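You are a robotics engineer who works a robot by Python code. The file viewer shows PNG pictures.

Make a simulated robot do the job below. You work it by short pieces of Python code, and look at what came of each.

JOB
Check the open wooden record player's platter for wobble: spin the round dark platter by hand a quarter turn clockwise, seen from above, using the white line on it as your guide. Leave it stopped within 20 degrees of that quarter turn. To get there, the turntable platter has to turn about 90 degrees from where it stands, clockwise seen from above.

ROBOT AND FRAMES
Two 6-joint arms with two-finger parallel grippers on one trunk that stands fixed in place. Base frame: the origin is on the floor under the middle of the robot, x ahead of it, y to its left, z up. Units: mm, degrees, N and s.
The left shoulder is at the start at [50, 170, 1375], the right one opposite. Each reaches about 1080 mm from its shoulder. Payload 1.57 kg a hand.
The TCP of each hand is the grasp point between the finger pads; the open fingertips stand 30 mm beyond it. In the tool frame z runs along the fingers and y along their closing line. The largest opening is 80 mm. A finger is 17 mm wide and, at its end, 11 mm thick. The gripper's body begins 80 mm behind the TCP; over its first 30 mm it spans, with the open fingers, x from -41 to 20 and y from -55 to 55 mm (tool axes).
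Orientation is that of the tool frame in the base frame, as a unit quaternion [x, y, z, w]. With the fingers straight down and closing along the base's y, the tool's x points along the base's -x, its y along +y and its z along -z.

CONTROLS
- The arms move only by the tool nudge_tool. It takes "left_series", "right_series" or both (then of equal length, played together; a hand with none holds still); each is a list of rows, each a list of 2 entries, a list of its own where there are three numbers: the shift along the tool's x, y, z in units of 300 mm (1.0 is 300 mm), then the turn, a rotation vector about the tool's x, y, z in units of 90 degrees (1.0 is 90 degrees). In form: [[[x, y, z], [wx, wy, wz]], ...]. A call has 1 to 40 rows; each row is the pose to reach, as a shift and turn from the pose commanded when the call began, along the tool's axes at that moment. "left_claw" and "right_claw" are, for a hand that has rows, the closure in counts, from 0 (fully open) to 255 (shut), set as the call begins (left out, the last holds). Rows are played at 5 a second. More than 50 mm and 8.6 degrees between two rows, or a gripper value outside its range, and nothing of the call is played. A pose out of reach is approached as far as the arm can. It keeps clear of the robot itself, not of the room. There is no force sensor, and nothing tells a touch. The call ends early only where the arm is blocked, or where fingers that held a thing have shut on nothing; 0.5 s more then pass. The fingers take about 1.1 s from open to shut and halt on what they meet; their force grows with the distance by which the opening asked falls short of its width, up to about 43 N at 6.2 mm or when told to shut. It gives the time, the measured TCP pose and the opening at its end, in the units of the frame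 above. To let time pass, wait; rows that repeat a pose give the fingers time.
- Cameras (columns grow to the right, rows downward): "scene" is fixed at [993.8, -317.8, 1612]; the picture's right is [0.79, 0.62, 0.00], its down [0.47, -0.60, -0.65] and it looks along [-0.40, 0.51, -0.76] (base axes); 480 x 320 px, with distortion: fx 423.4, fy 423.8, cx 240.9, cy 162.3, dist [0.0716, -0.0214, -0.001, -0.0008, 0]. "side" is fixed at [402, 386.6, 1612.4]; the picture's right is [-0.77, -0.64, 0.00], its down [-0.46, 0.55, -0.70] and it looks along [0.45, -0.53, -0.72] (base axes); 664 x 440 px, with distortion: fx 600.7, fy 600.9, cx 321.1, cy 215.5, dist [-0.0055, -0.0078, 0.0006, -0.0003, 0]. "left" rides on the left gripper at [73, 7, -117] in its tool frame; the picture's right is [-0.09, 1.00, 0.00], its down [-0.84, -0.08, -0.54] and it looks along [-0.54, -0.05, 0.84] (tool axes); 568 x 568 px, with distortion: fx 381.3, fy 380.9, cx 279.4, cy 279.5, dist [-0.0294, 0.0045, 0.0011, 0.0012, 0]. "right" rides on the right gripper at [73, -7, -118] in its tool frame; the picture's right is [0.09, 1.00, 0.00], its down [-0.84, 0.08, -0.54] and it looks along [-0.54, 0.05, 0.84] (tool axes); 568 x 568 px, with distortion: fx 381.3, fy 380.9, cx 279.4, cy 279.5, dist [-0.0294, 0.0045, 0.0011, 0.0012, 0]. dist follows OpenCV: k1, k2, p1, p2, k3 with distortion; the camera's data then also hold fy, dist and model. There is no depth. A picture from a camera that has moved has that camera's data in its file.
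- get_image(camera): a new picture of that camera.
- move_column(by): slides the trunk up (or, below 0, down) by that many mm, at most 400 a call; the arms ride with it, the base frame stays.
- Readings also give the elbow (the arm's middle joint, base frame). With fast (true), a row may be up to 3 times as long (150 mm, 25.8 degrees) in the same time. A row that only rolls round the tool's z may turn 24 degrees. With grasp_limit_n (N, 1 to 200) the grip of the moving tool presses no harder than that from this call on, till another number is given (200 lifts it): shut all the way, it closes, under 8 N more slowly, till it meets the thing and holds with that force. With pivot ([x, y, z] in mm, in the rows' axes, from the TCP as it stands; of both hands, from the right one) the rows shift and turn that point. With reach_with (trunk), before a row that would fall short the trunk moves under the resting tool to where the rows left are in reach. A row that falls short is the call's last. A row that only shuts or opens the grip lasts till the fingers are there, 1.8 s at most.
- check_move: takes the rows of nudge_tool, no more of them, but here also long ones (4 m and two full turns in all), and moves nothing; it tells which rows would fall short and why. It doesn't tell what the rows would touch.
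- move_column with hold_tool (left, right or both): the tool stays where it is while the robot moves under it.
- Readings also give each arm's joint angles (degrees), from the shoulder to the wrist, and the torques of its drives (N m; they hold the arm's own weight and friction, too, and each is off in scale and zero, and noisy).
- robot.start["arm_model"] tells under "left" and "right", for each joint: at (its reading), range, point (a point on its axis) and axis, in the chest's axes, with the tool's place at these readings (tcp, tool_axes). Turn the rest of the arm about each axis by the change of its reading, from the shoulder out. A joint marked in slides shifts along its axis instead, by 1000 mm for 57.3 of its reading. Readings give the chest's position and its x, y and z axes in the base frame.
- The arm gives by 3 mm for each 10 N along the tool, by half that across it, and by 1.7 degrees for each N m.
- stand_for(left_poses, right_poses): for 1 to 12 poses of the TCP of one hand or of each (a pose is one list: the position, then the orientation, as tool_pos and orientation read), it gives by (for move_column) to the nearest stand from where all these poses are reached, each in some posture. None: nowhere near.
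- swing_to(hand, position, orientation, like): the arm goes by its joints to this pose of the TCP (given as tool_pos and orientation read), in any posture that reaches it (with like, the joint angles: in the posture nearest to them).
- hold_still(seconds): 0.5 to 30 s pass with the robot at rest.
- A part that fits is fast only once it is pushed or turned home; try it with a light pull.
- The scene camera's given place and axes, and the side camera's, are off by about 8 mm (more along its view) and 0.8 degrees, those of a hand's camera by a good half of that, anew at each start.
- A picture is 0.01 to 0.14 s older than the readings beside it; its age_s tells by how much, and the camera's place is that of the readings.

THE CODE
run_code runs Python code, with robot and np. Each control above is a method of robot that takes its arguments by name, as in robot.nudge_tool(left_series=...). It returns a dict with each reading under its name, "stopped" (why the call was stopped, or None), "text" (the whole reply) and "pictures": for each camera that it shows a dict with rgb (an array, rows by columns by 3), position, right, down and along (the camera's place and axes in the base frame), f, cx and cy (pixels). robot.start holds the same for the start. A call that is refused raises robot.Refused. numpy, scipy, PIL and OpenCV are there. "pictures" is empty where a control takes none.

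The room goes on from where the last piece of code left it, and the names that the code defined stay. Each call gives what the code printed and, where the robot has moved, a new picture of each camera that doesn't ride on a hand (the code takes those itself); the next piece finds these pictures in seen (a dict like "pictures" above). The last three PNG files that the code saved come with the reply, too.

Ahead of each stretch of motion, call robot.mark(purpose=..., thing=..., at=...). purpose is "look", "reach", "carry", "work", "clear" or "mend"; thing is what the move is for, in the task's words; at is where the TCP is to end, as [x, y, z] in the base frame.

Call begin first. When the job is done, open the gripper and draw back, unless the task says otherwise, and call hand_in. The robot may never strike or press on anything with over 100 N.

Request:
begin()

```text
The code runs in /workdir/runs/start0.
clock: 0.0
left_tool_pos: [650.5, 169.7, 1153.8]
left_orientation: [0.0, 1.0, 0.0, 0.0]
left_opening: 80.1
left_joint angles: [0.0, 0.0, 5.6, 5.9, 0.0, -90.0, 0.0]
left_joint torques: [0.0, 0.09, 0.28, 0.04, 0.01, -0.01, -0.01]
left_elbow: [551.9, 168.3, 1372.5]
right_tool_pos: [649.5, -195.4, 1154.2]
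right_orientation: [0.0, 1.0, 0.0, 0.0]
right_opening: 80.2
right_joint angles: [2.5, 0.0, 5.6, 5.9, 0.0, -90.0, -2.5]
right_joint torques: [0.02, 0.0, 0.17, -0.22, 0.0, -0.03, 0.0]
right_elbow: [548.1, -190.9, 1375.3]
trunk travel left (down, up): [-880.0, 90.0]
chest position: [1.0, 1.1, 1373.2]
chest axes: [[1.0, 0.0, -0.0005], [0.0, 1.0, 0.0], [0.0005, 0.0, 1.0]]
at 0 s; pictures: scene, side
```

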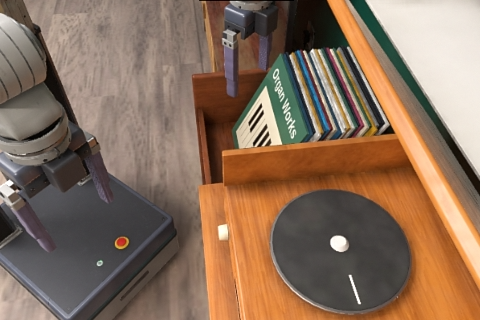

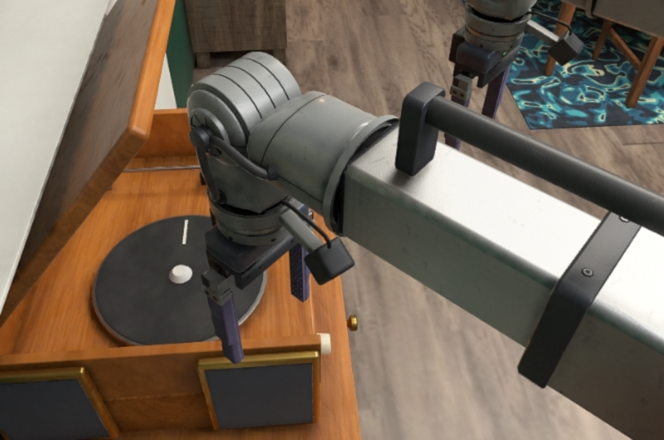

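```python
from PIL import Image
import cv2
print(robot.start.keys())
print(robot.start['arm_model'])
P={}
for c in ['scene','side','left','right']:
    r=robot.get_image(camera=c)
    P[c]=r['pictures'][c]
    print(c,{k:v for k,v in P[c].items() if k!='rgb'})
def up(p,name,s=2,box=None):
    im=Image.fromarray(p['rgb'])
    if box: im=im.crop(box)
    im.resize((int(im.width*s),int(im.height*s)),Image.BICUBIC).save(name)
up(P['scene'],'scene.png',3)
up(P['left'],'left.png',1.5)
up(P['right'],'right.png',1.5)
```

```text
dict_keys(['stopped', 'text', 'clock', 'left_tool_pos', 'left_orientation', 'left_opening', 'left_joint angles', 'left_joint torques', 'left_elbow', 'right_tool_pos', 'right_orientation', 'right_opening', 'right_joint angles', 'right_joint torques', 'right_elbow', 'trunk travel left (down, up)', 'chest position', 'chest axes', 'pictures', 'arm_model'])
{'left': {'at': [0.0, 0.0, 5.55, 5.94, 0.0, -90.01, 0.0], 'range': [[-107.0, 107.0], [0.0, 0.0], [0.0, 14.0], [0.0, 14.0], [-164.0, 164.0], [-115.0, 115.0], [-172.0, 172.0]], 'point': [[49.3, 170.0, -109.3], [49.2, 170.0, 0.7], [426.1, 170.0, 0.9], [549.9, 170.0, 1.0], [549.9, 170.0, 1.0], [649.9, 170.0, 1.0], [649.9, 170.0, -64.0]], 'axis': [[-0.0005, 0.0, 1.0], [0.0, 0.0, 0.0], [1.0, 0.0, 0.0006], [1.0, 0.0, 0.0006], [-1.0, 0.0, -0.0006], [0.0, -1.0, 0.0], [-0.0005, 0.0, 1.0]], 'slides': [False, False, True, True, False, False, False], 'tcp': [650.0, 170.1, -219.0], 'tool_axes': [[-1.0, 0.0, -0.0005], [0.0, 1.0, 0.0], [0.0005, 0.0, -1.0]]}, 'right': {'at': [2.47, 0.0, 5.56, 5.85, 0.0, -90.0, -2.48], 'range': [[-107.0, 107.0], [0.0, 0.0], [0.0, 14.0], [0.0, 14.0], [-164.0, 164.0], [-115.0, 115.0], [-172.0, 172.0]], 'point': [[49.3, -170.0, -109.3], [49.2, -170.0, 0.7], [425.9, -186.2, 0.9], [548.0, -191.5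, 1.0], [548.0, -191.5, 1.0], [647.9, -195.8, 1.0], [647.9, -195.8, -64.0]], 'axis': [[0.0005, 0.0, -1.0], [0.0, 0.0, 0.0], [0.9991, -0.0432, 0.0006], [0.9991, -0.0432, 0.0006], [0.9991, -0.0432, 0.0006], [-0.0432, -0.9991, 0.0001], [0.0005, -0.0001, -1.0]], 'slides': [False, False, True, True, False, False, False], 'tcp': [648.0, -195.8, -219.0], 'tool_axes': [[-1.0, 0.0, -0.0005], [0.0, 1.0, -0.0001], [0.0005, -0.0001, -1.0]]}}
scene {'position': array([ 993.8, -317.8, 1612. ]), 'right': array([0.7857, 0.6186, 0.    ]), 'down': array([ 0.4692, -0.596 , -0.6517]), 'along': array([-0.4031,  0.512 , -0.7585]), 'f': 423.4, 'cx': 240.9, 'cy': 162.3, 'fy': 423.8, 'dist': array([ 0.0716, -0.0214, -0.001 , -0.0008,  0.    ]), 'model': 'radial', 'age_s': 0.104}
side {'position': array([ 402. ,  386.6, 1612.4]), 'right': array([-0.7653, -0.6437,  0.    ]), 'down': array([-0.4619,  0.5492, -0.6964]), 'along': array([ 0.4483, -0.533 , -0.7176]), 'f': 600.7, 'cx': 321.1, 'cy': 215.5, 'fy': 600.9, 'dist': array([-0.0055, -0.0078,  0.0006, -0.0003,  0.    ]), 'model': 'radial', 'age_s': 0.089}
left {'position': array([ 578.7,  176.3, 1273.7]), 'right': array([9.260e-02, 9.957e-01, 2.000e-04]), 'down': array([ 0.8371, -0.0779,  0.5416]), 'along': array([ 0.5393, -0.0499, -0.8407]), 'f': 381.3, 'cx': 279.4, 'cy': 279.5, 'fy': 380.9, 'dist': array([-0.0294,  0.0045,  0.0011,  0.0012,  0.    ]), 'model': 'radial', 'age_s': 0.022}
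right {'position': array([ 576.6, -205.1, 1269.8]), 'right': array([-9.250e-02,  9.957e-01,  9.000e-04]), 'down': array([0.8364, 0.0773, 0.5426]), 'along': array([ 0.5402,  0.051 , -0.84  ]), 'f': 381.3, 'cx': 279.4, 'cy': 279.5, 'fy': 380.9, 'dist': array([-0.0294,  0.0045,  0.0011,  0.0012,  0.    ]), 'model': 'radial', 'age_s': 0.042}
at 0 s; pictures: scene.png, left.png, right.png
```

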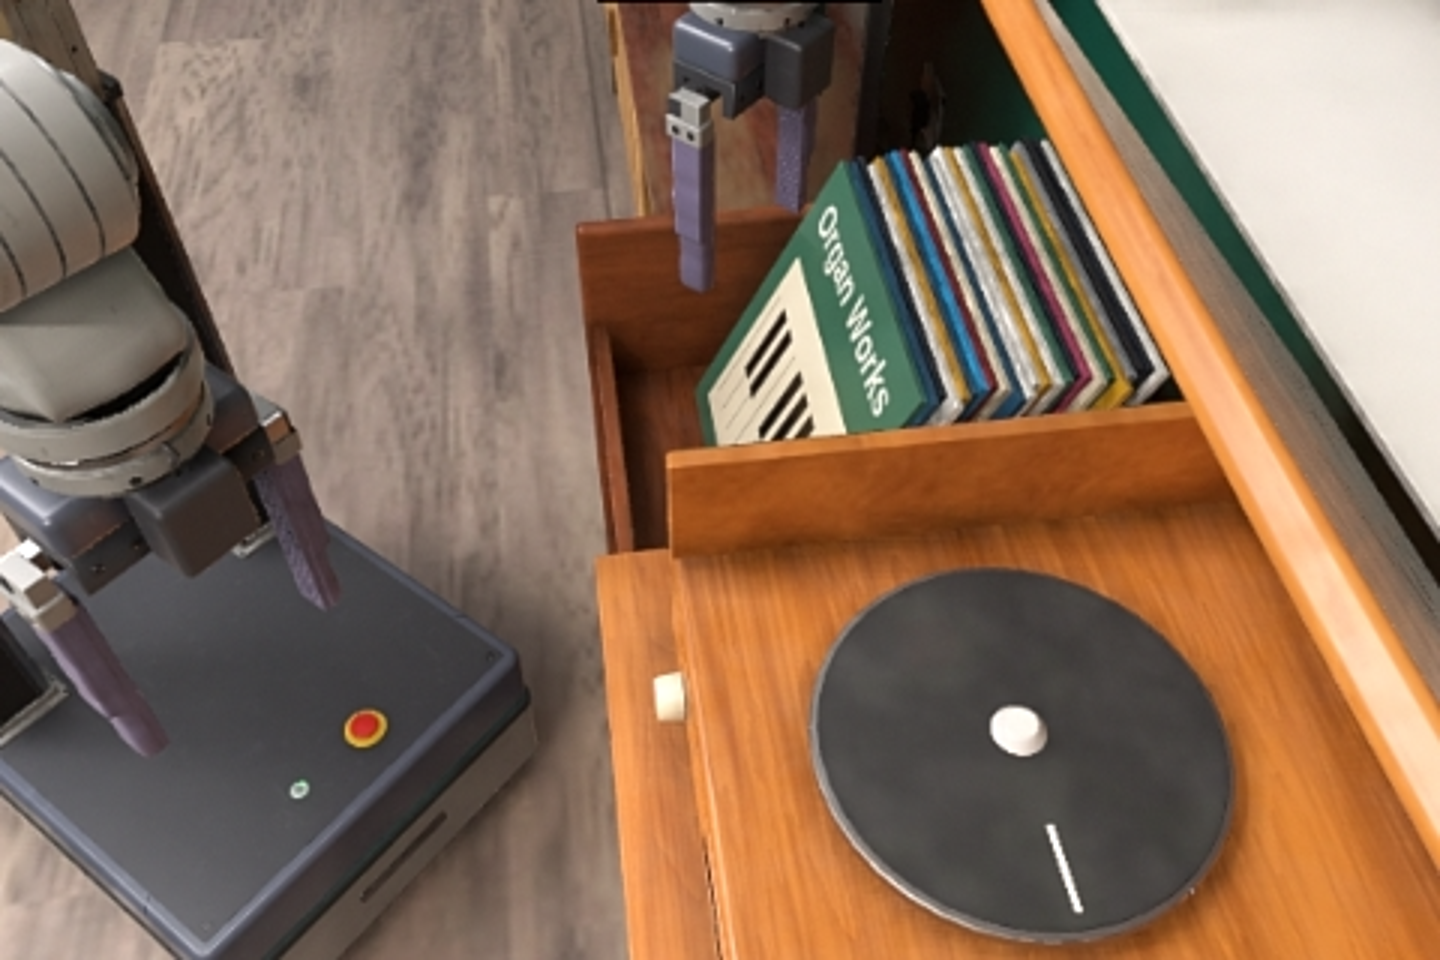

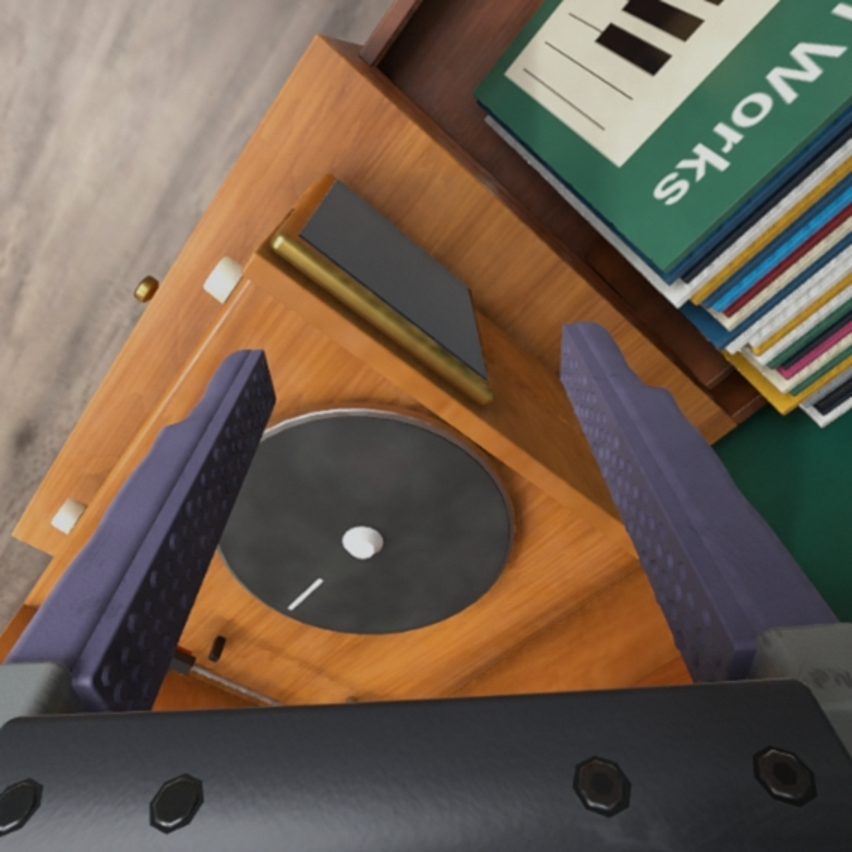

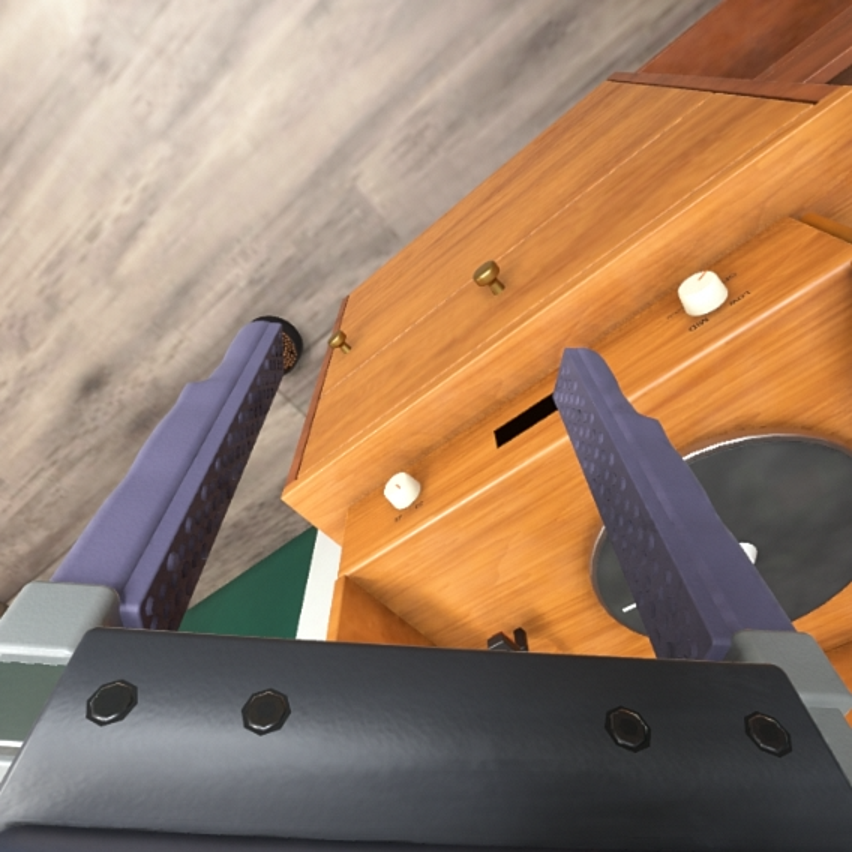

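```python
up(P['side'],'side.png',3.5,(0,80,380,440))
up(P['left'],'left.png',4,(100,220,380,490))
up(P['scene'],'scene.png',6,(250,170,430,320))
```

```text
at 0 s; pictures: side.png, left.png, scene.png
```

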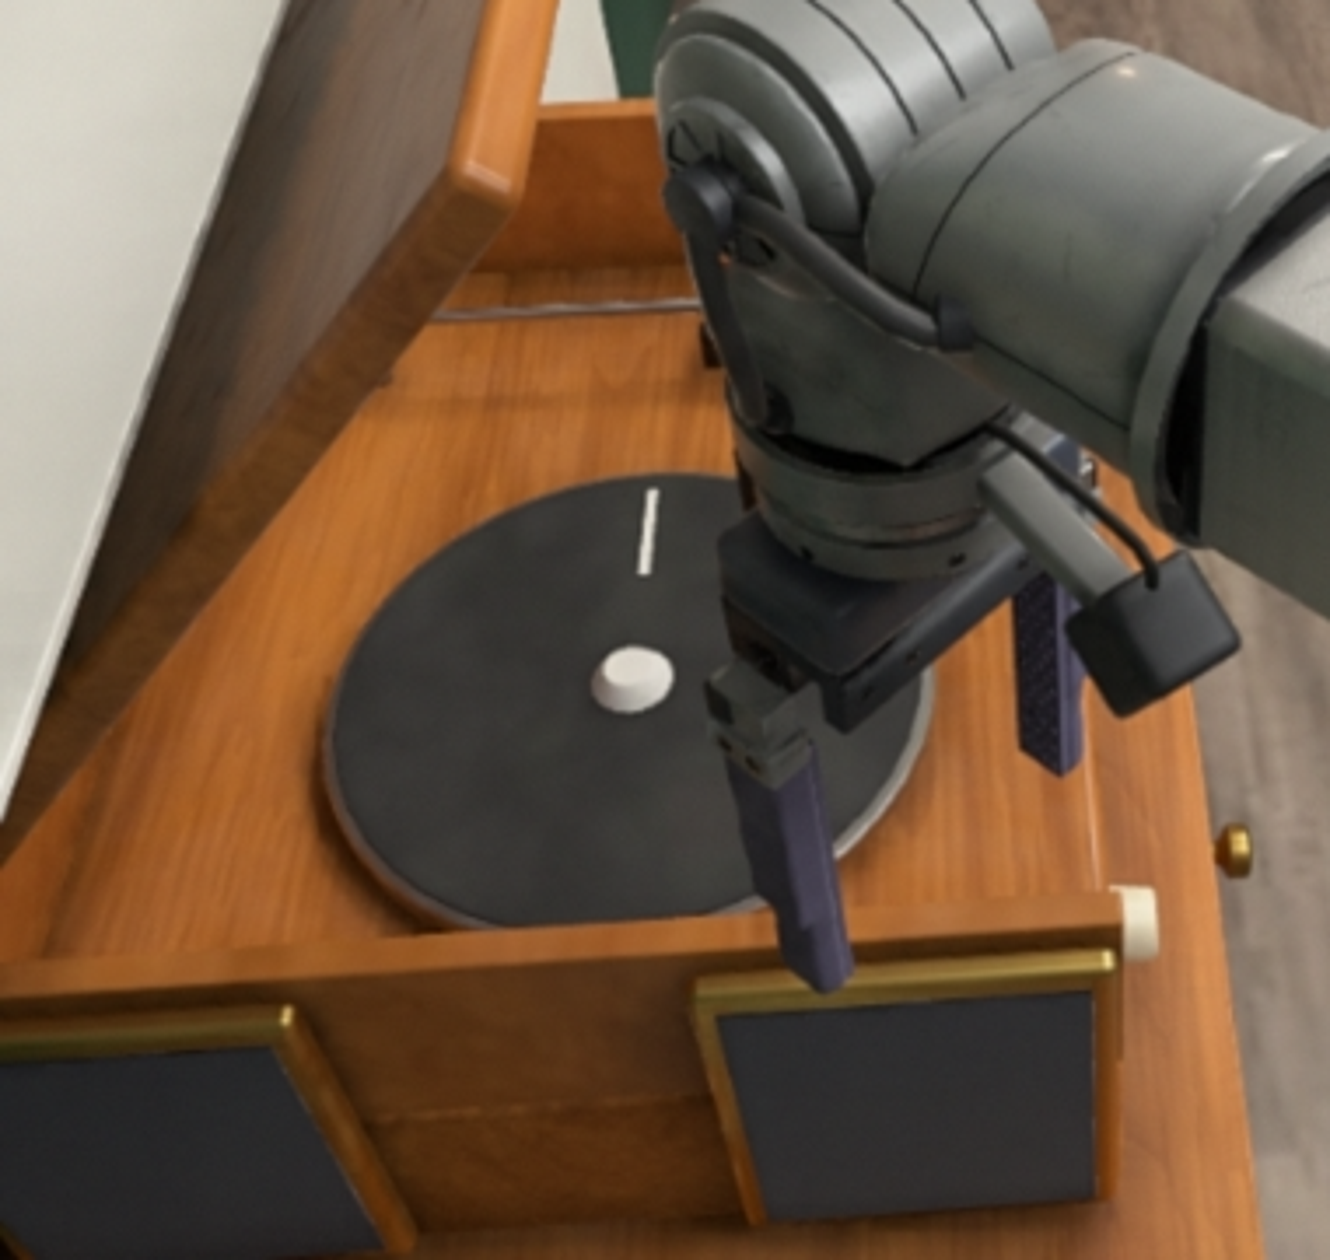

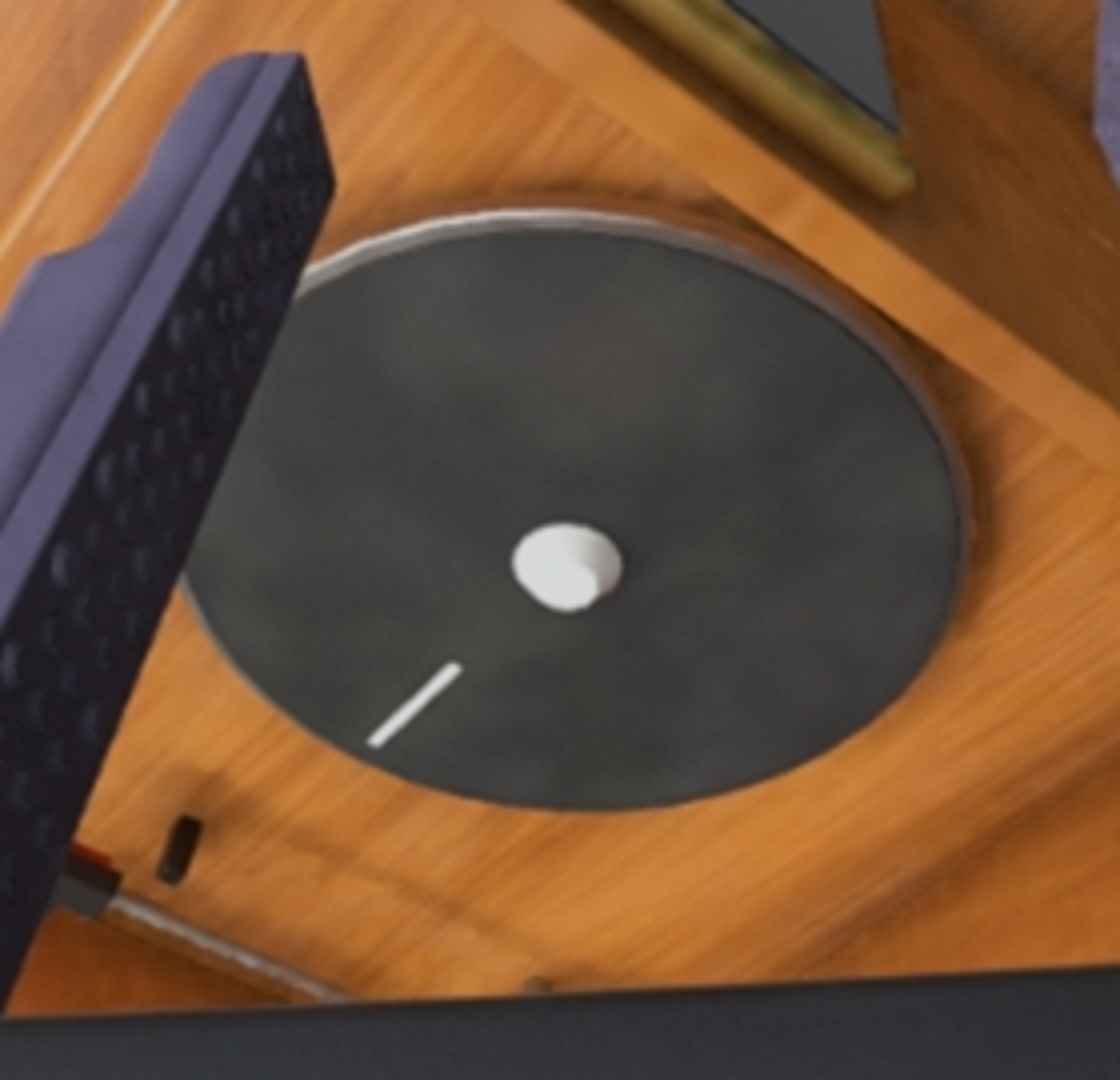

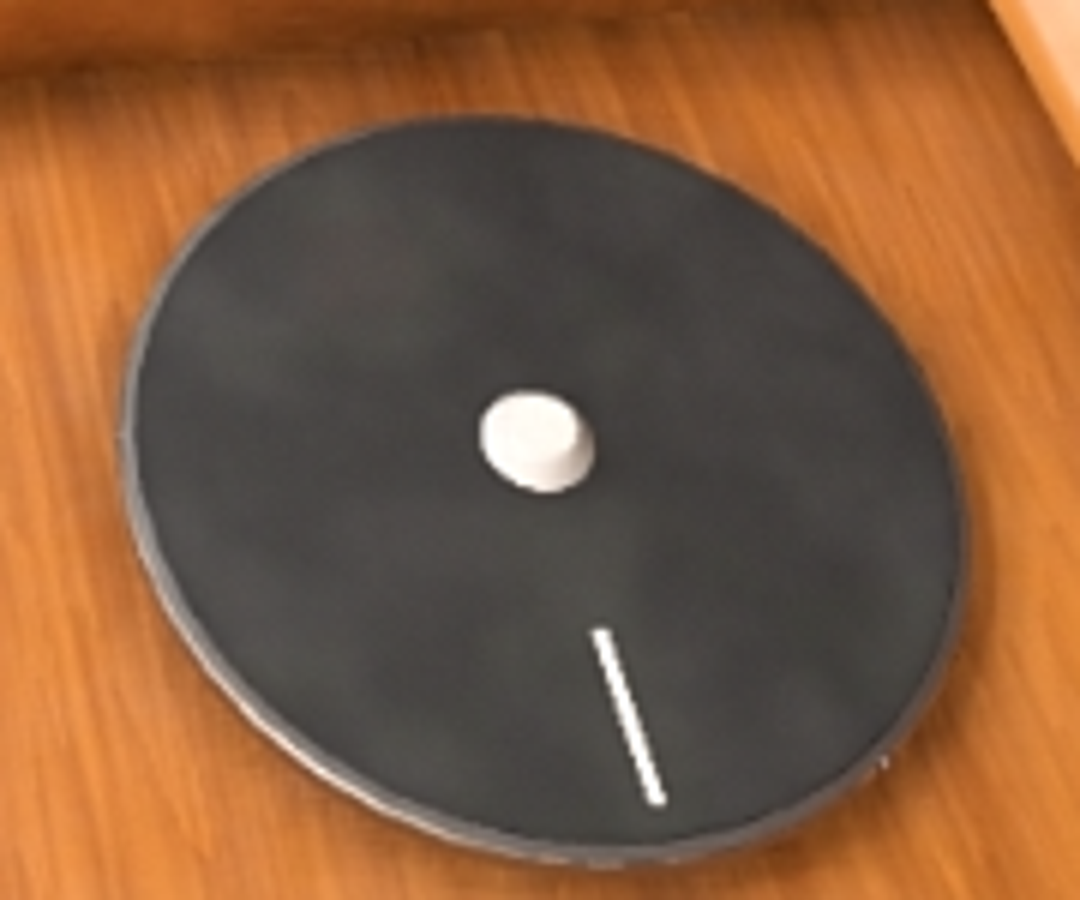

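```python
def ray(p,uv):
    K=np.array([[p['f'],0,p['cx']],[0,p['fy'],p['cy']],[0,0,1]])
    n=cv2.undistortPoints(np.array([[uv]],float),K,np.array(p['dist']))[0,0]
    d=n[0]*np.array(p['right'])+n[1]*np.array(p['down'])+np.array(p['along'])
    return np.array(p['position'],float),d/np.linalg.norm(d)
def proj(p,X):
    X=np.atleast_2d(X)-p['position']
    Y=np.c_[X@p['right'],X@p['down'],X@p['along']]
    K=np.array([[p['f'],0,p['cx']],[0,p['fy'],p['cy']],[0,0,1]])
    return cv2.projectPoints(Y,np.zeros(3),np.zeros(3),K,np.array(p['dist']))[0][:,0]
def tri(obs):
    A=np.zeros((3,3));b=np.zeros(3);R=[]
    for p,uv in obs:
        o,d=ray(p,uv);M=np.eye(3)-np.outer(d,d);A+=M;b+=M@o;R.append((o,M))
    X=np.linalg.solve(A,b)
    return X.round(1),[round(float(np.linalg.norm(M@(X-o))),1) for o,M in R]
def onz(p,uv,z):
    o,d=ray(p,uv);return o+d*(z-o[2])/d[2]
sc=lambda x,y:(P['scene'],(x/6+250-.5,y/6+170-.5))
sc3=lambda x,y:(P['scene'],(x/3-.5,y/3-.5))
sd=lambda x,y:(P['side'],(x/3.5-.5,y/3.5+80-.5))
lf=lambda x,y:(P['left'],(x/4+100-.5,y/4+220-.5))
lf15=lambda x,y:(P['left'],(x/1.5-.5,y/1.5-.5))
rt15=lambda x,y:(P['right'],(x/1.5-.5,y/1.5-.5))
for nm,o in dict(inner=[sc(600,630),sd(644,574),lf(457,665)],outer=[sc(658,804),sd(653,489),lf(373,745),rt15(623,610)],
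   spindle=[sc(530,428),sd(638,671),lf(571,583)],
   wallcorner=[sc3(668,452),sd(1120,925),lf15(257,250)],
   wallcorner_in=[sc3(668,467),sd(1118,893),lf15(244,276)],
   knob=[sc3(668,697),sd(1138,920),lf15(223,278),rt15(702,293)],
   ).items():
    print(nm,tri(o))
    for i in range(len(o)):
        for j in range(i): print('    ',j,i,tri([o[i],o[j]]))
```

```text
inner (array([940.4,  59. , 939.6]), [6.9, 5.0, 3.6])
     0 1 (array([939.6,  59.3, 936.1]), [5.5, 5.5])
     0 2 (array([938.7,  56.2, 942. ]), [4.6, 4.6])
     1 2 (array([946.7,  59.5, 936.5]), [2.6, 2.6])
outer (array([978.5,  21.2, 935.9]), [6.5, 5.2, 5.2, 6.0])
     0 1 (array([975.6,  23.8, 936.3]), [4.9, 4.9])
     0 2 (array([974.7,  21.3, 941.7]), [4.4, 4.4])
     1 2 (array([977.6,  26.2, 941.3]), [2.3, 2.3])
     0 3 (array([972.5,  15.1, 939.4]), [2.9, 2.9])
     1 3 (array([988.6,  20.8, 925.7]), [0.6, 0.6])
     2 3 (array([987.9,  19.6, 930. ]), [3.4, 3.4])
spindle (array([895.3, 100.2, 949.2]), [9.2, 4.2, 6.2])
     0 1 (array([893.6,  99.4, 945. ]), [6.3, 6.3])
     0 2 (array([894. ,  97.6, 951.6]), [7.4, 7.4])
     1 2 (array([892.7, 105.6, 957.1]), [2.4, 2.4])
wallcorner (array([ 640.3,   94.5, 1015.8]), [12.9, 7.9, 5.9])
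     0 1 (array([ 637.1,   94. , 1014.5]), [10.2, 10.2])
     0 2 (array([ 638.6,   90.8, 1018.3]), [9.1, 9.1])
     1 2 (array([653.1,  89.4, 992.1]), [1.1, 1.1])
wallcorner_in (array([ 649.6,   85.2, 1016.3]), [14.1, 7.7, 7.7])
     0 1 (array([ 645.4,   84.7, 1014.2]), [10.6, 10.6])
     0 2 (array([ 648.4,   81.3, 1019.5]), [10.6, 10.6])
     1 2 (array([668.8,  73.8, 977.6]), [0.2, 0.2])
knob (array([697.7,  18.2, 870.9]), [13.5, 7.1, 4.9, 7.3])
     0 1 (array([691.9,  19.6, 871.3]), [9.3, 9.3])
     0 2 (array([693.4,  17.3, 875.6]), [8.8, 8.8])
     1 2 (array([712.4,   8.5, 836.5]), [0.6, 0.6])
     0 3 (array([695.7,   1.2, 896.6]), [1.0, 1.0])
     1 3 (array([705.5,  19.9, 859.5]), [1.9, 1.9])
     2 3 (array([705.1,  18.2, 863.1]), [1.2, 1.2])
at 0 s; pictures: none, as the robot has not moved
```

```python
up(P['side'],'side.png',2.2)
up(P['left'],'left.png',4,(60,0,400,300))
up(P['right'],'right.png',3,(140,30,568,450))
```

```text
at 0 s; pictures: side.png, left.png, right.png
```

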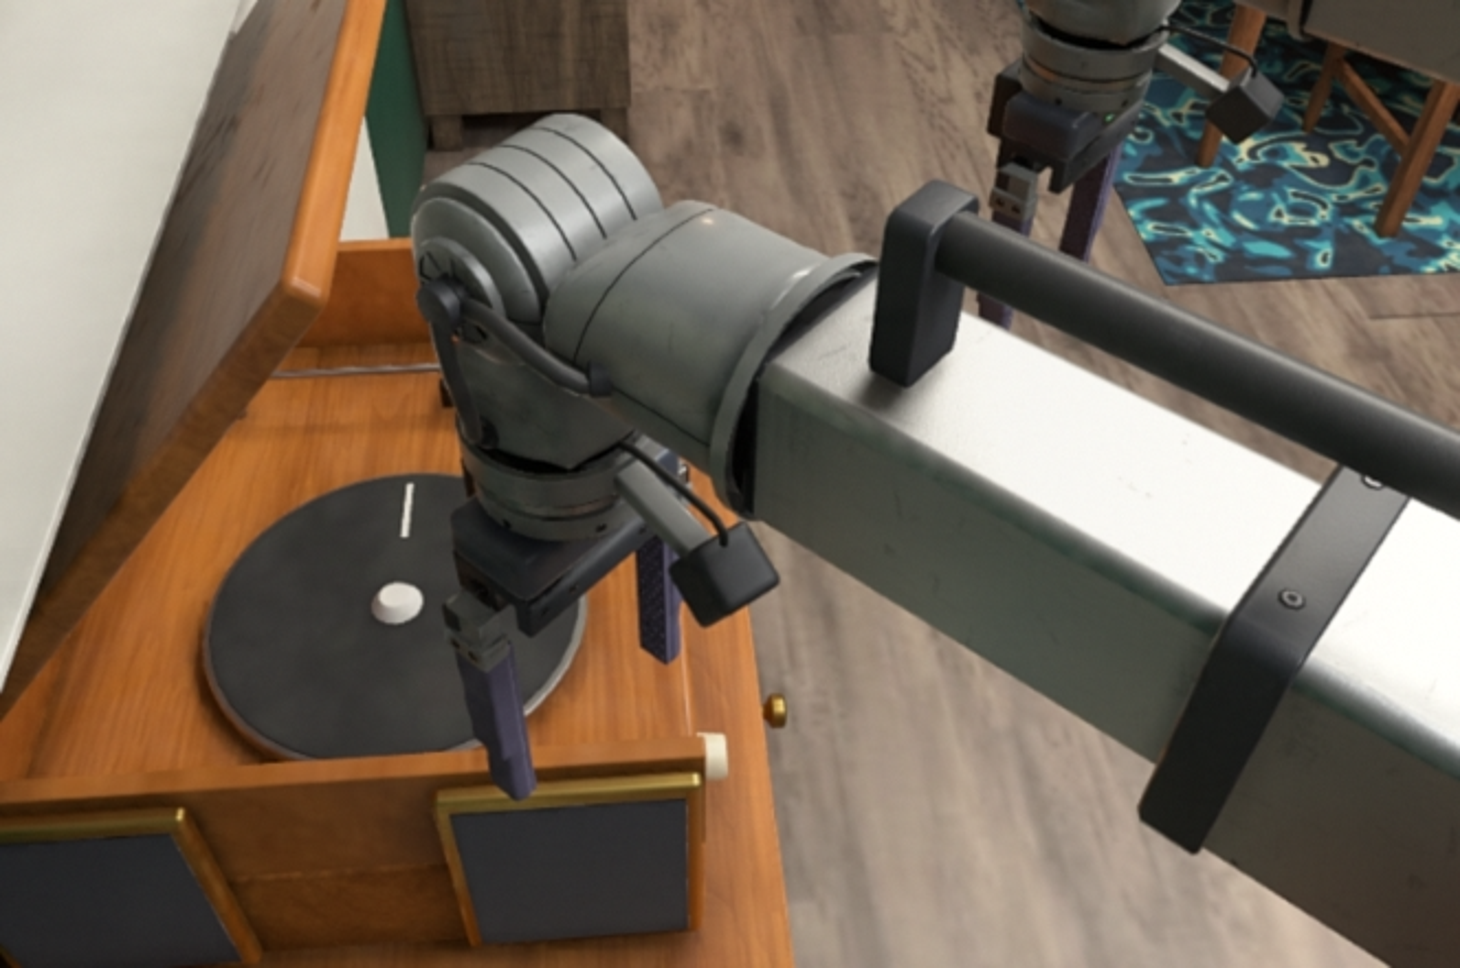

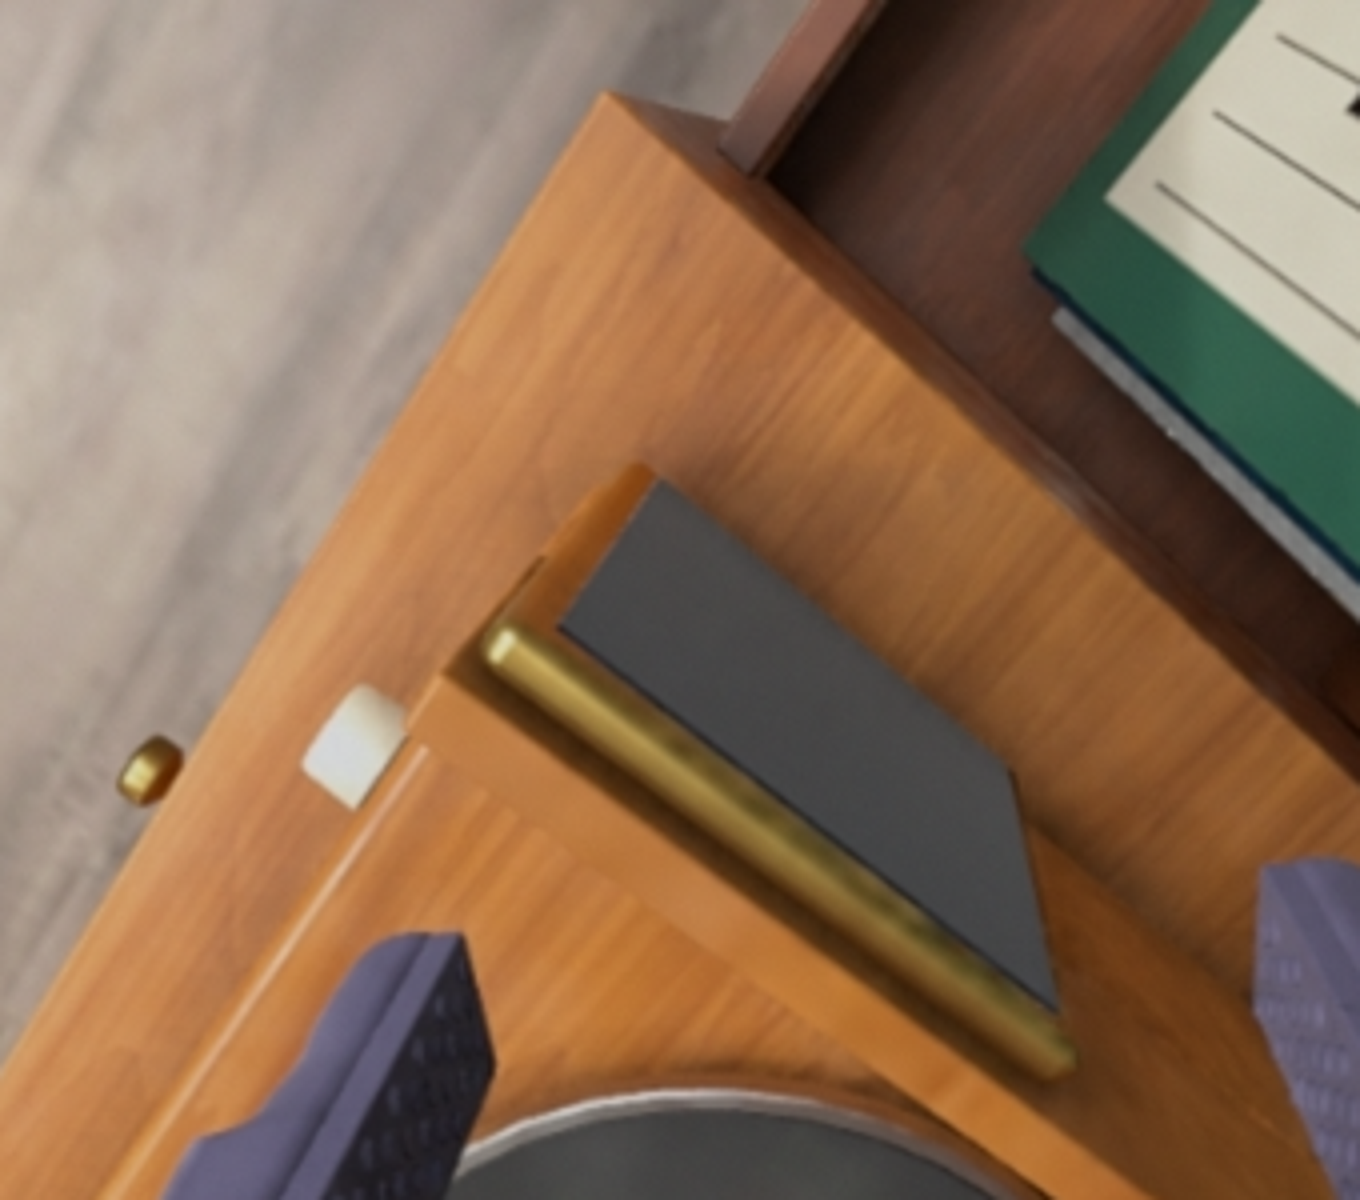

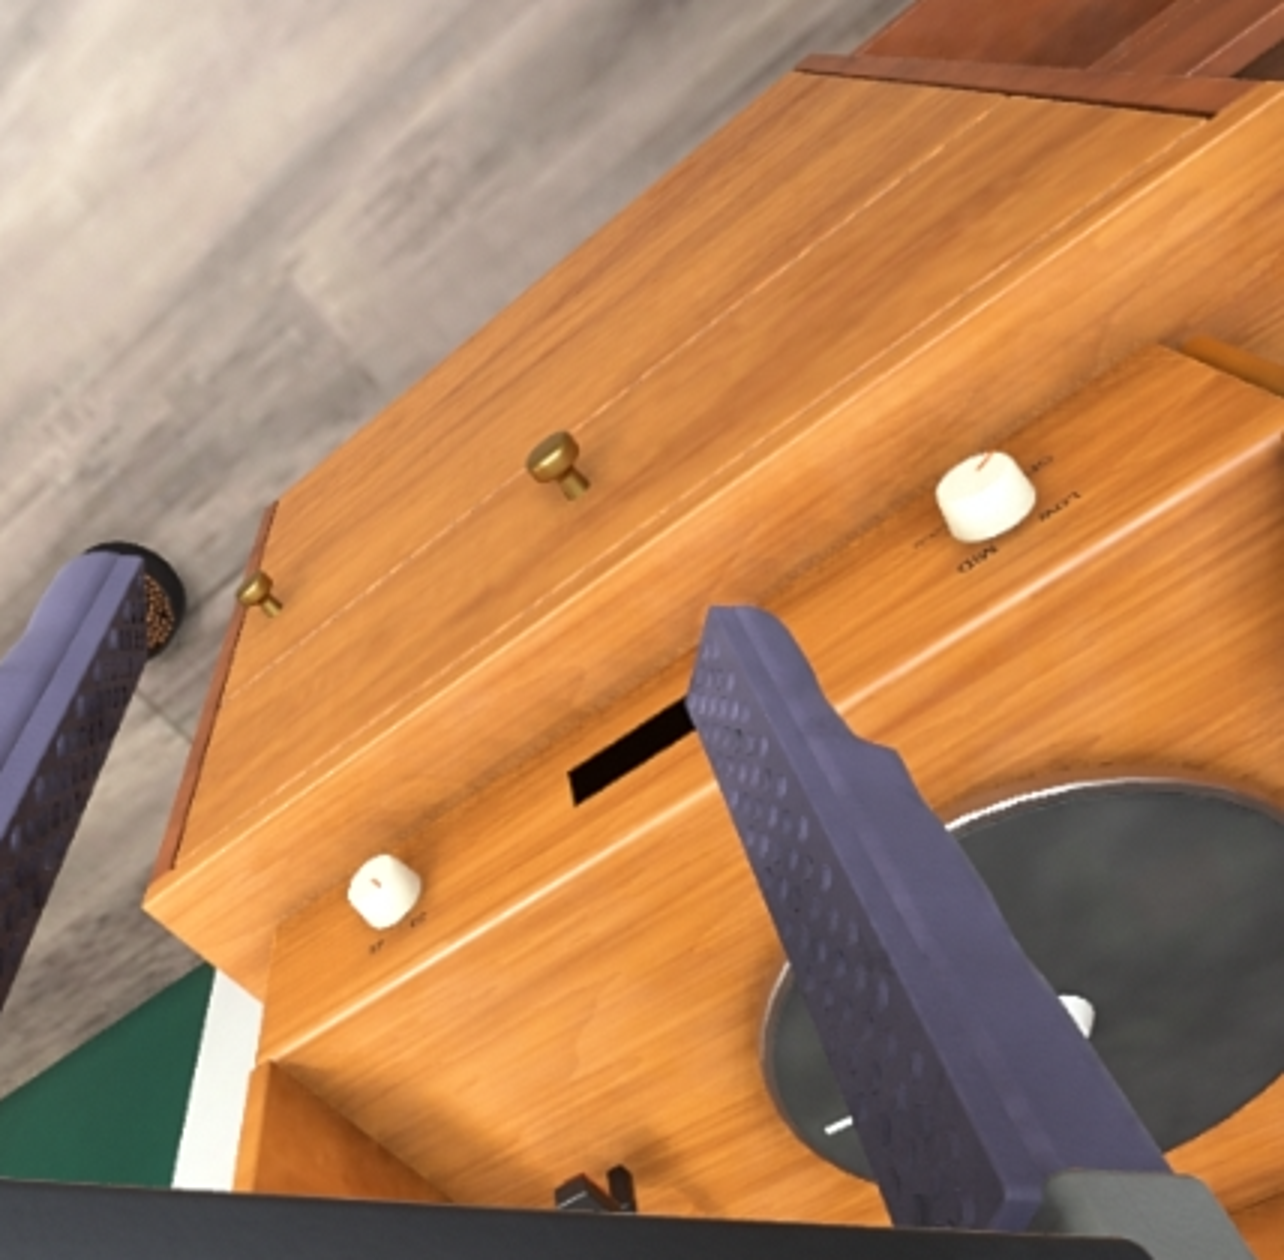

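```python
from scipy.optimize import least_squares
from scipy.spatial.transform import Rotation as Rot
def U(c,x,y,s,x0=0,y0=0): return (c,np.array([x/s+x0-.5,y/s+y0-.5]))
SC=lambda x,y:U('scene',x,y,6,250,170); SC3=lambda x,y:U('scene',x,y,3)
SD=lambda x,y:U('side',x,y,3.5,0,80); SD2=lambda x,y:U('side',x,y,2.2)
LF=lambda x,y:U('left',x,y,4,100,220); LF4=lambda x,y:U('left',x,y,4,60,0); LF15=lambda x,y:U('left',x,y,1.5)
RT=lambda x,y:U('right',x,y,3,140,30)
pts=dict(inner=([SC(600,630),SD(644,574),LF(457,665)],.5),outer=([SC(658,804),SD(653,489),LF(373,745),RT(826,1131)],.5),
 spindle=([SC(530,428),SD(638,671),LF(571,583)],.8),
 wall=([SC3(668,452),SD(1120,925),LF4(443,673)],.8),
 knob=([SC3(670,697),SD(1136,921),LF4(356,745),RT(985,497)],1.5),
 knob2=([LF15(67,516),RT(384,891)],1.2),
 brass=([SD(1237,850),LF4(148,770),RT(552,456)],1),
 cab=([SC3(596,558),LF4(607,92)],.8),
 spk1=([SD(1092,991),LF4(560,626)],.8),spk2=([SD(718,1016),LF4(1058,1012)],.8),spk3=([SD(1094,1199),LF4(660,480)],.8),spk4=([SD(763,1218),LF4(1010,772)],.8))
known=[((650,124.5,1124),SC3(698,286),1.5),((650,215.5,1124),SD(828,978),2.5),((641.5,130,1124),SD(1061,776),1.5),((658.5,130,1124),SD(1021,748),1.5),
 ((649,-241,1124),SC3(152,745),2),((649,-150,1124),SC3(326,598),2),
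 ((641.5,130,1124),LF4(461,934),2),((658.5,130,1124),LF4(496,1063),2),((641.5,210,1124),LF4(1263,866),2),((658.5,210,1124),LF4(1254,1005),2),
 ((640.5,-155.5,1124),RT(710,606),2),((657.5,-155.5,1124),RT(687,706),2),((640.5,-235.5,1124),RT(143,557),2)]
cams=['scene','side','left','right']
for X,(c,uv),s in known: print(c,X,(proj(P[c],np.array(X,float))[0]-uv).round(1))
def adj(p,d):
    q=dict(p);R=Rot.from_rotvec(np.radians(d[3:])).as_matrix()
    q['position']=p['position']+d[:3]
    for k in['right','down','along']:q[k]=R@p[k]
    return q
names=list(pts)
x0=np.r_[np.zeros(24),np.concatenate([tri([(P[c],uv) for c,uv in pts[n][0]])[0] for n in names])]
def res(x):
    Q={c:adj(P[c],x[6*i:6*i+6]) for i,c in enumerate(cams)};r=[]
    for i,c in enumerate(cams):
        k=1 if i<2 else .6
        r+=list(x[6*i:6*i+3]/(6*k))+list(x[6*i+3:6*i+6]/(.55*k))
    X=x[24:].reshape(-1,3)
    for n,Xi in zip(names,X):
        for c,uv in pts[n][0]: r+=list((proj(Q[c],Xi)[0]-uv)/pts[n][1])
    for Xk,(c,uv),s in known: r+=list((proj(Q[c],np.array(Xk,float))[0]-uv)/(s if c in cams[:2] else 4))
    r.append((X[0,2]-X[1,2])/.2)
    return np.array(r)
s=least_squares(res,x0)
print(s.cost*2,len(s.fun)-len(x0))
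cov=np.linalg.inv(s.jac.T@s.jac);sg=np.sqrt(np.diag(cov))
print(s.x[:24].reshape(4,6).round(2))
W={}
for i,n in enumerate(names): W[n]=s.x[24+3*i:27+3*i];print(n,W[n].round(1),sg[24+3*i:27+3*i].round(1))
D={c:s.x[6*i:6*i+6] for i,c in enumerate(cams)}
Q={c:adj(P[c],D[c]) for c in cams}
for X,(c,uv),_ in known: print(c,X,(proj(Q[c],np.array(X,float))[0]-uv).round(1))
z0=W['inner'][2]
edge={'scene':[SC(*a) for a in[(137,420),(160,310),(250,192),(400,128),(500,121),(700,172),(850,300),(945,470),(955,560),(890,735),(760,820),(610,846),(450,818),(300,735),(175,580)]],
'left':[LF(*a) for a in[(300,298),(400,249),(540,228),(700,250),(850,330),(945,460),(958,540),(900,690),(780,778),(600,812),(450,795),(300,722),(200,615)]],
'side':[SD(*a) for a in[(700,477),(600,482),(500,517),(400,598),(335,720),(360,820),(470,914),(750,898),(850,835),(915,720)]]}
def circ(xy):
    A=np.c_[2*xy,np.ones(len(xy))];k=np.linalg.lstsq(A,(xy**2).sum(1),rcond=None)[0];R=np.sqrt(k[2]+k[0]**2+k[1]**2)
    return k[:2].round(1),R.round(1),np.std(np.linalg.norm(xy-k[:2],axis=1)).round(2)
for c,e in edge.items(): print(c,circ(np.array([onz(Q[c],uv,z0)[:2] for _,uv in e])))
```

```text
scene (650, 124.5, 1124) [10.7  5.7]
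side (650, 215.5, 1124) [-1.5 -0.4]
side (641.5, 130, 1124) [0.2 3.8]
side (658.5, 130, 1124) [-1.2  2.8]
scene (649, -241, 1124) [15.8  1. ]
scene (649, -150, 1124) [13.   3.7]
left (641.5, 130, 1124) [ 10.1 -11.8]
left (658.5, 130, 1124) [ 9.8 -9.4]
left (641.5, 210, 1124) [ -1.1 -11.3]
left (658.5, 210, 1124) [-0.4 -9.7]
right (640.5, -155.5, 1124) [ 6.6 -4. ]
right (657.5, -155.5, 1124) [ 5.2 -2.5]
right (640.5, -235.5, 1124) [ 3.5 -4. ]
35.62517398823027 55
[[ 2.22  4.1  -8.03 -0.01 -0.57 -1.17]
 [-2.1   1.14 -0.66 -0.1   0.07  0.39]
 [-0.41  1.58 -8.15  0.11  0.06  0.29]
 [-2.8   1.06  2.47  0.17  0.12  0.06]]
inner [951.8  60.7 925.6] [2.  1.4 2.4]
outer [987.8  25.  925.6] [2.1 1.5 2.4]
spindle [906.8 103.1 935. ] [2.  1.4 2.5]
wall [ 647.5   97.3 1004.8] [1.  1.1 2.2]
knob [703.2  23.8 861.2] [1.6 1.5 3. ]
knob2 [ 913.8 -187.   863.6] [3.4 2.2 4.1]
brass [ 753.2 -117.6  705.7] [2.3 2.1 5.2]
cab [558.5 111.4 808.2] [1.7 1.6 4.9]
spk1 [646.5 114.  984.3] [1.9 1.9 5.9]
spk2 [734.4 202.2 985.1] [2.2 1.1 3.8]
spk3 [649.1 112.1 822.3] [2.2 2.2 7.7]
spk4 [738.4 203.5 830.1] [2.8 1.6 6.2]
scene (650, 124.5, 1124) [-0.6  0.1]
side (650, 215.5, 1124) [-1.3 -3.1]
side (641.5, 130, 1124) [0.7 1.8]
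side (658.5, 130, 1124) [-0.6  0.8]
scene (649, -241, 1124) [ 1.1 -1. ]
scene (649, -150, 1124) [-0.1  0.3]
left (641.5, 130, 1124) [ 0.9 -2.2]
left (658.5, 130, 1124) [1.2 1.1]
left (641.5, 210, 1124) [-2.4 -1.5]
left (658.5, 210, 1124) [-1.9  1.1]
right (640.5, -155.5, 1124) [ 0.  -0.1]
right (657.5, -155.5, 1124) [-0.9  0.5]
right (640.5, -235.5, 1124) [1.  0.4]
scene (array([909.6, 102.7]), np.float64(120.3), np.float64(0.94))
left (array([909. , 102.9]), np.float64(120.7), np.float64(0.94))
side (array([908. , 102.8]), np.float64(120.1), np.float64(1.11))
at 0 s; pictures: none, as the robot has not moved
```

```python
uu=np.array([1,-1,0])/2**.5;vv=np.array([1,1,0])/2**.5
def onplane(p,uv,n,c):
    o,d=ray(p,uv);return o+d*(c-o@n)/(d@n)
u0=W['wall']@uu
for a in [(455,175),(515,200),(490,190),(0,870),(0,830),(200,500),(300,450)]:
    X=onplane(Q['side'],SD(*a)[1],uu,u0);print(a,X.round(),'v',(X@vv).round())
# lid edge as a line along u from the two cameras
def vz(c,uv):
    o,d=ray(Q[c],uv);return np.array([o@vv,o[2]]),np.array([d@vv,d[2]])
for a,b in [(SD(455,170),SC3(1040,0)),(SD(525,190),SC3(985,0)),(SD(555,10),SC3(1440,870)),(SD(488,5),SC3(1440,730))]:
    o1,d1=vz(*a);o2,d2=vz(*b);t=np.linalg.solve(np.c_[d1,-d2],o2-o1);print(o1+t[0]*d1)
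C=np.array([908.5,103,926]);print('C',C@uu,C@vv)
print(robot.stand_for(left_poses=[[830,60,956,0,1,0,0]])['text'])
print(robot.check_move(left_series=[[[-180/300,-110/300,0],[0,0,0]],[[-180/300,-110/300,20/300],[0,0,0]],[[-180/300,-110/300,60/300],[0,0,0]],[[-180/300,-110/300,190/300],[0,0,0]]])['text'])
```

```text
(455, 175) [ 752.  202. 1326.] v 674.0
(515, 200) [ 744.  194. 1318.] v 663.0
(490, 190) [ 747.  197. 1321.] v 668.0
(0, 870) [ 887.  337. 1076.] v 865.0
(0, 830) [ 882.  331. 1096.] v 858.0
(200, 500) [ 812.  262. 1229.] v 759.0
(300, 450) [ 791.  241. 1244.] v 730.0
[ 660.22601515 1360.46059494]
[ 652.64458209 1341.51420194]
[ 656.19388872 1334.6196669 ]
[ 670.00268804 1339.71501079]
C 569.5745122457639 715.2385091701927
by: -200.0
left hand would fall short: row 2, 3, 4 (row 2: the arm can't take that pose from this posture; short by 21.0 mm and 0.0 degrees; no clear posture reaches the last pose from here; with reach_with the robot looks for a place from which the rows are in reach)
at 0 s; pictures: scene, side
```

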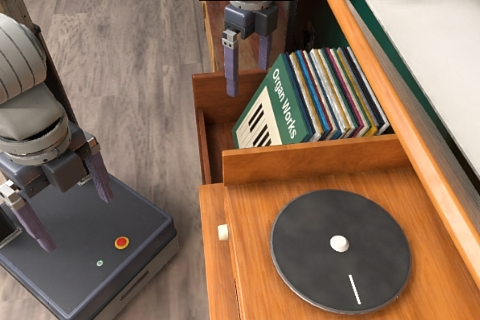

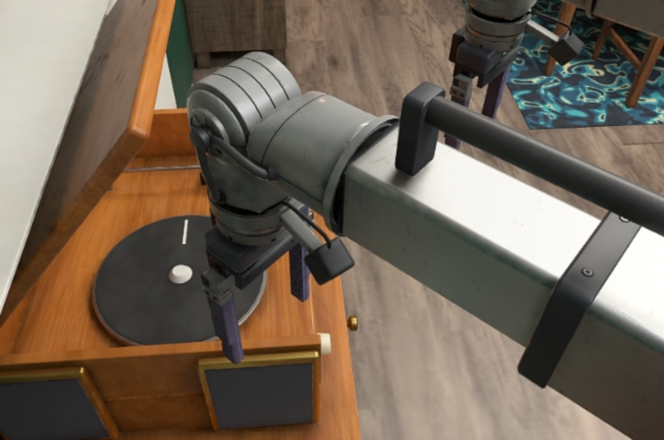

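```python
R0=Rot.from_quat([0,1,0,0])
def ori(yaw,tilt): return Rot.from_euler('z',yaw,degrees=True)*Rot.from_euler('y',-tilt,degrees=True)*R0
cmd={'p':np.array([650,170,1154.5]),'R':R0}
def rows(poses):
    Ri=cmd['R'].inv()
    return [[list(map(float,Ri.apply(p-cmd['p'])/300)),list(map(float,(Ri*R).as_rotvec(degrees=True)/90))] for p,R in poses]
def show(r):
    print('stopped',r['stopped'],'clock',r['clock'])
    for k in['left_tool_pos','left_orientation','left_opening','left_joint angles','left_joint torques','right_tool_pos','chest position']:print(k,r.get(k))
Rw=ori(45,25);tipT=np.array([8.5,0,30.])
rc=90
tip=C+np.array([0,-rc,0])
w0=cmd['p']+np.array([0,0,220.])
w1=tip-Rw.apply(tipT+[0,0,220]);w1[2]=w0[2]
poses=[];N=13
for i in range(1,N+1):
    t=i/N;s_=t*t*(3-2*t)
    w=w0+(w1-w0)*s_-vv*15*np.sin(np.pi*s_);R=ori(45*s_,25*s_)
    poses.append((w+R.apply([0,0,220]),R))
print(w1,w1@uu,w1@vv,poses[-1][0])
ck=robot.check_move(left_series=rows(poses));print(ck['text'])
if 'fall short' not in ck['text'] or 'no row' in ck['text'].lower():
    touch=tip-Rw.apply(tipT)
    robot.mark(purpose='reach',thing='turntable platter',at=[float(a) for a in touch.round()])
    r=robot.nudge_tool(left_series=rows(poses),left_claw=255);cmd['p'],cmd['R']=poses[-1];show(r)
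    L1=robot.get_image(camera='left');up(L1['pictures']['left'],'left.png',2)
```

```text
[ 839.23821956  -56.26178044 1374.5       ] 633.2141225525534 553.6479496180402 [ 904.98219209    9.48219209 1175.11228685]
every row is in reach
stopped None clock 3.0
left_tool_pos [908.2, 8.6, 1173.1]
left_orientation [-0.374, 0.902, 0.085, 0.199]
left_opening 0.0
left_joint angles [-16.0, 0.0, 12.0, 12.3, -22.3, -78.4, 63.4]
left_joint torques [-0.27, 0.09, -0.01, 0.07, -0.44, 0.11, 0.02]
right_tool_pos [649.6, -195.8, 1154.0]
chest position [1.4, 0.6, 1373.2]
at 3 s; pictures: scene, side, left.png
```

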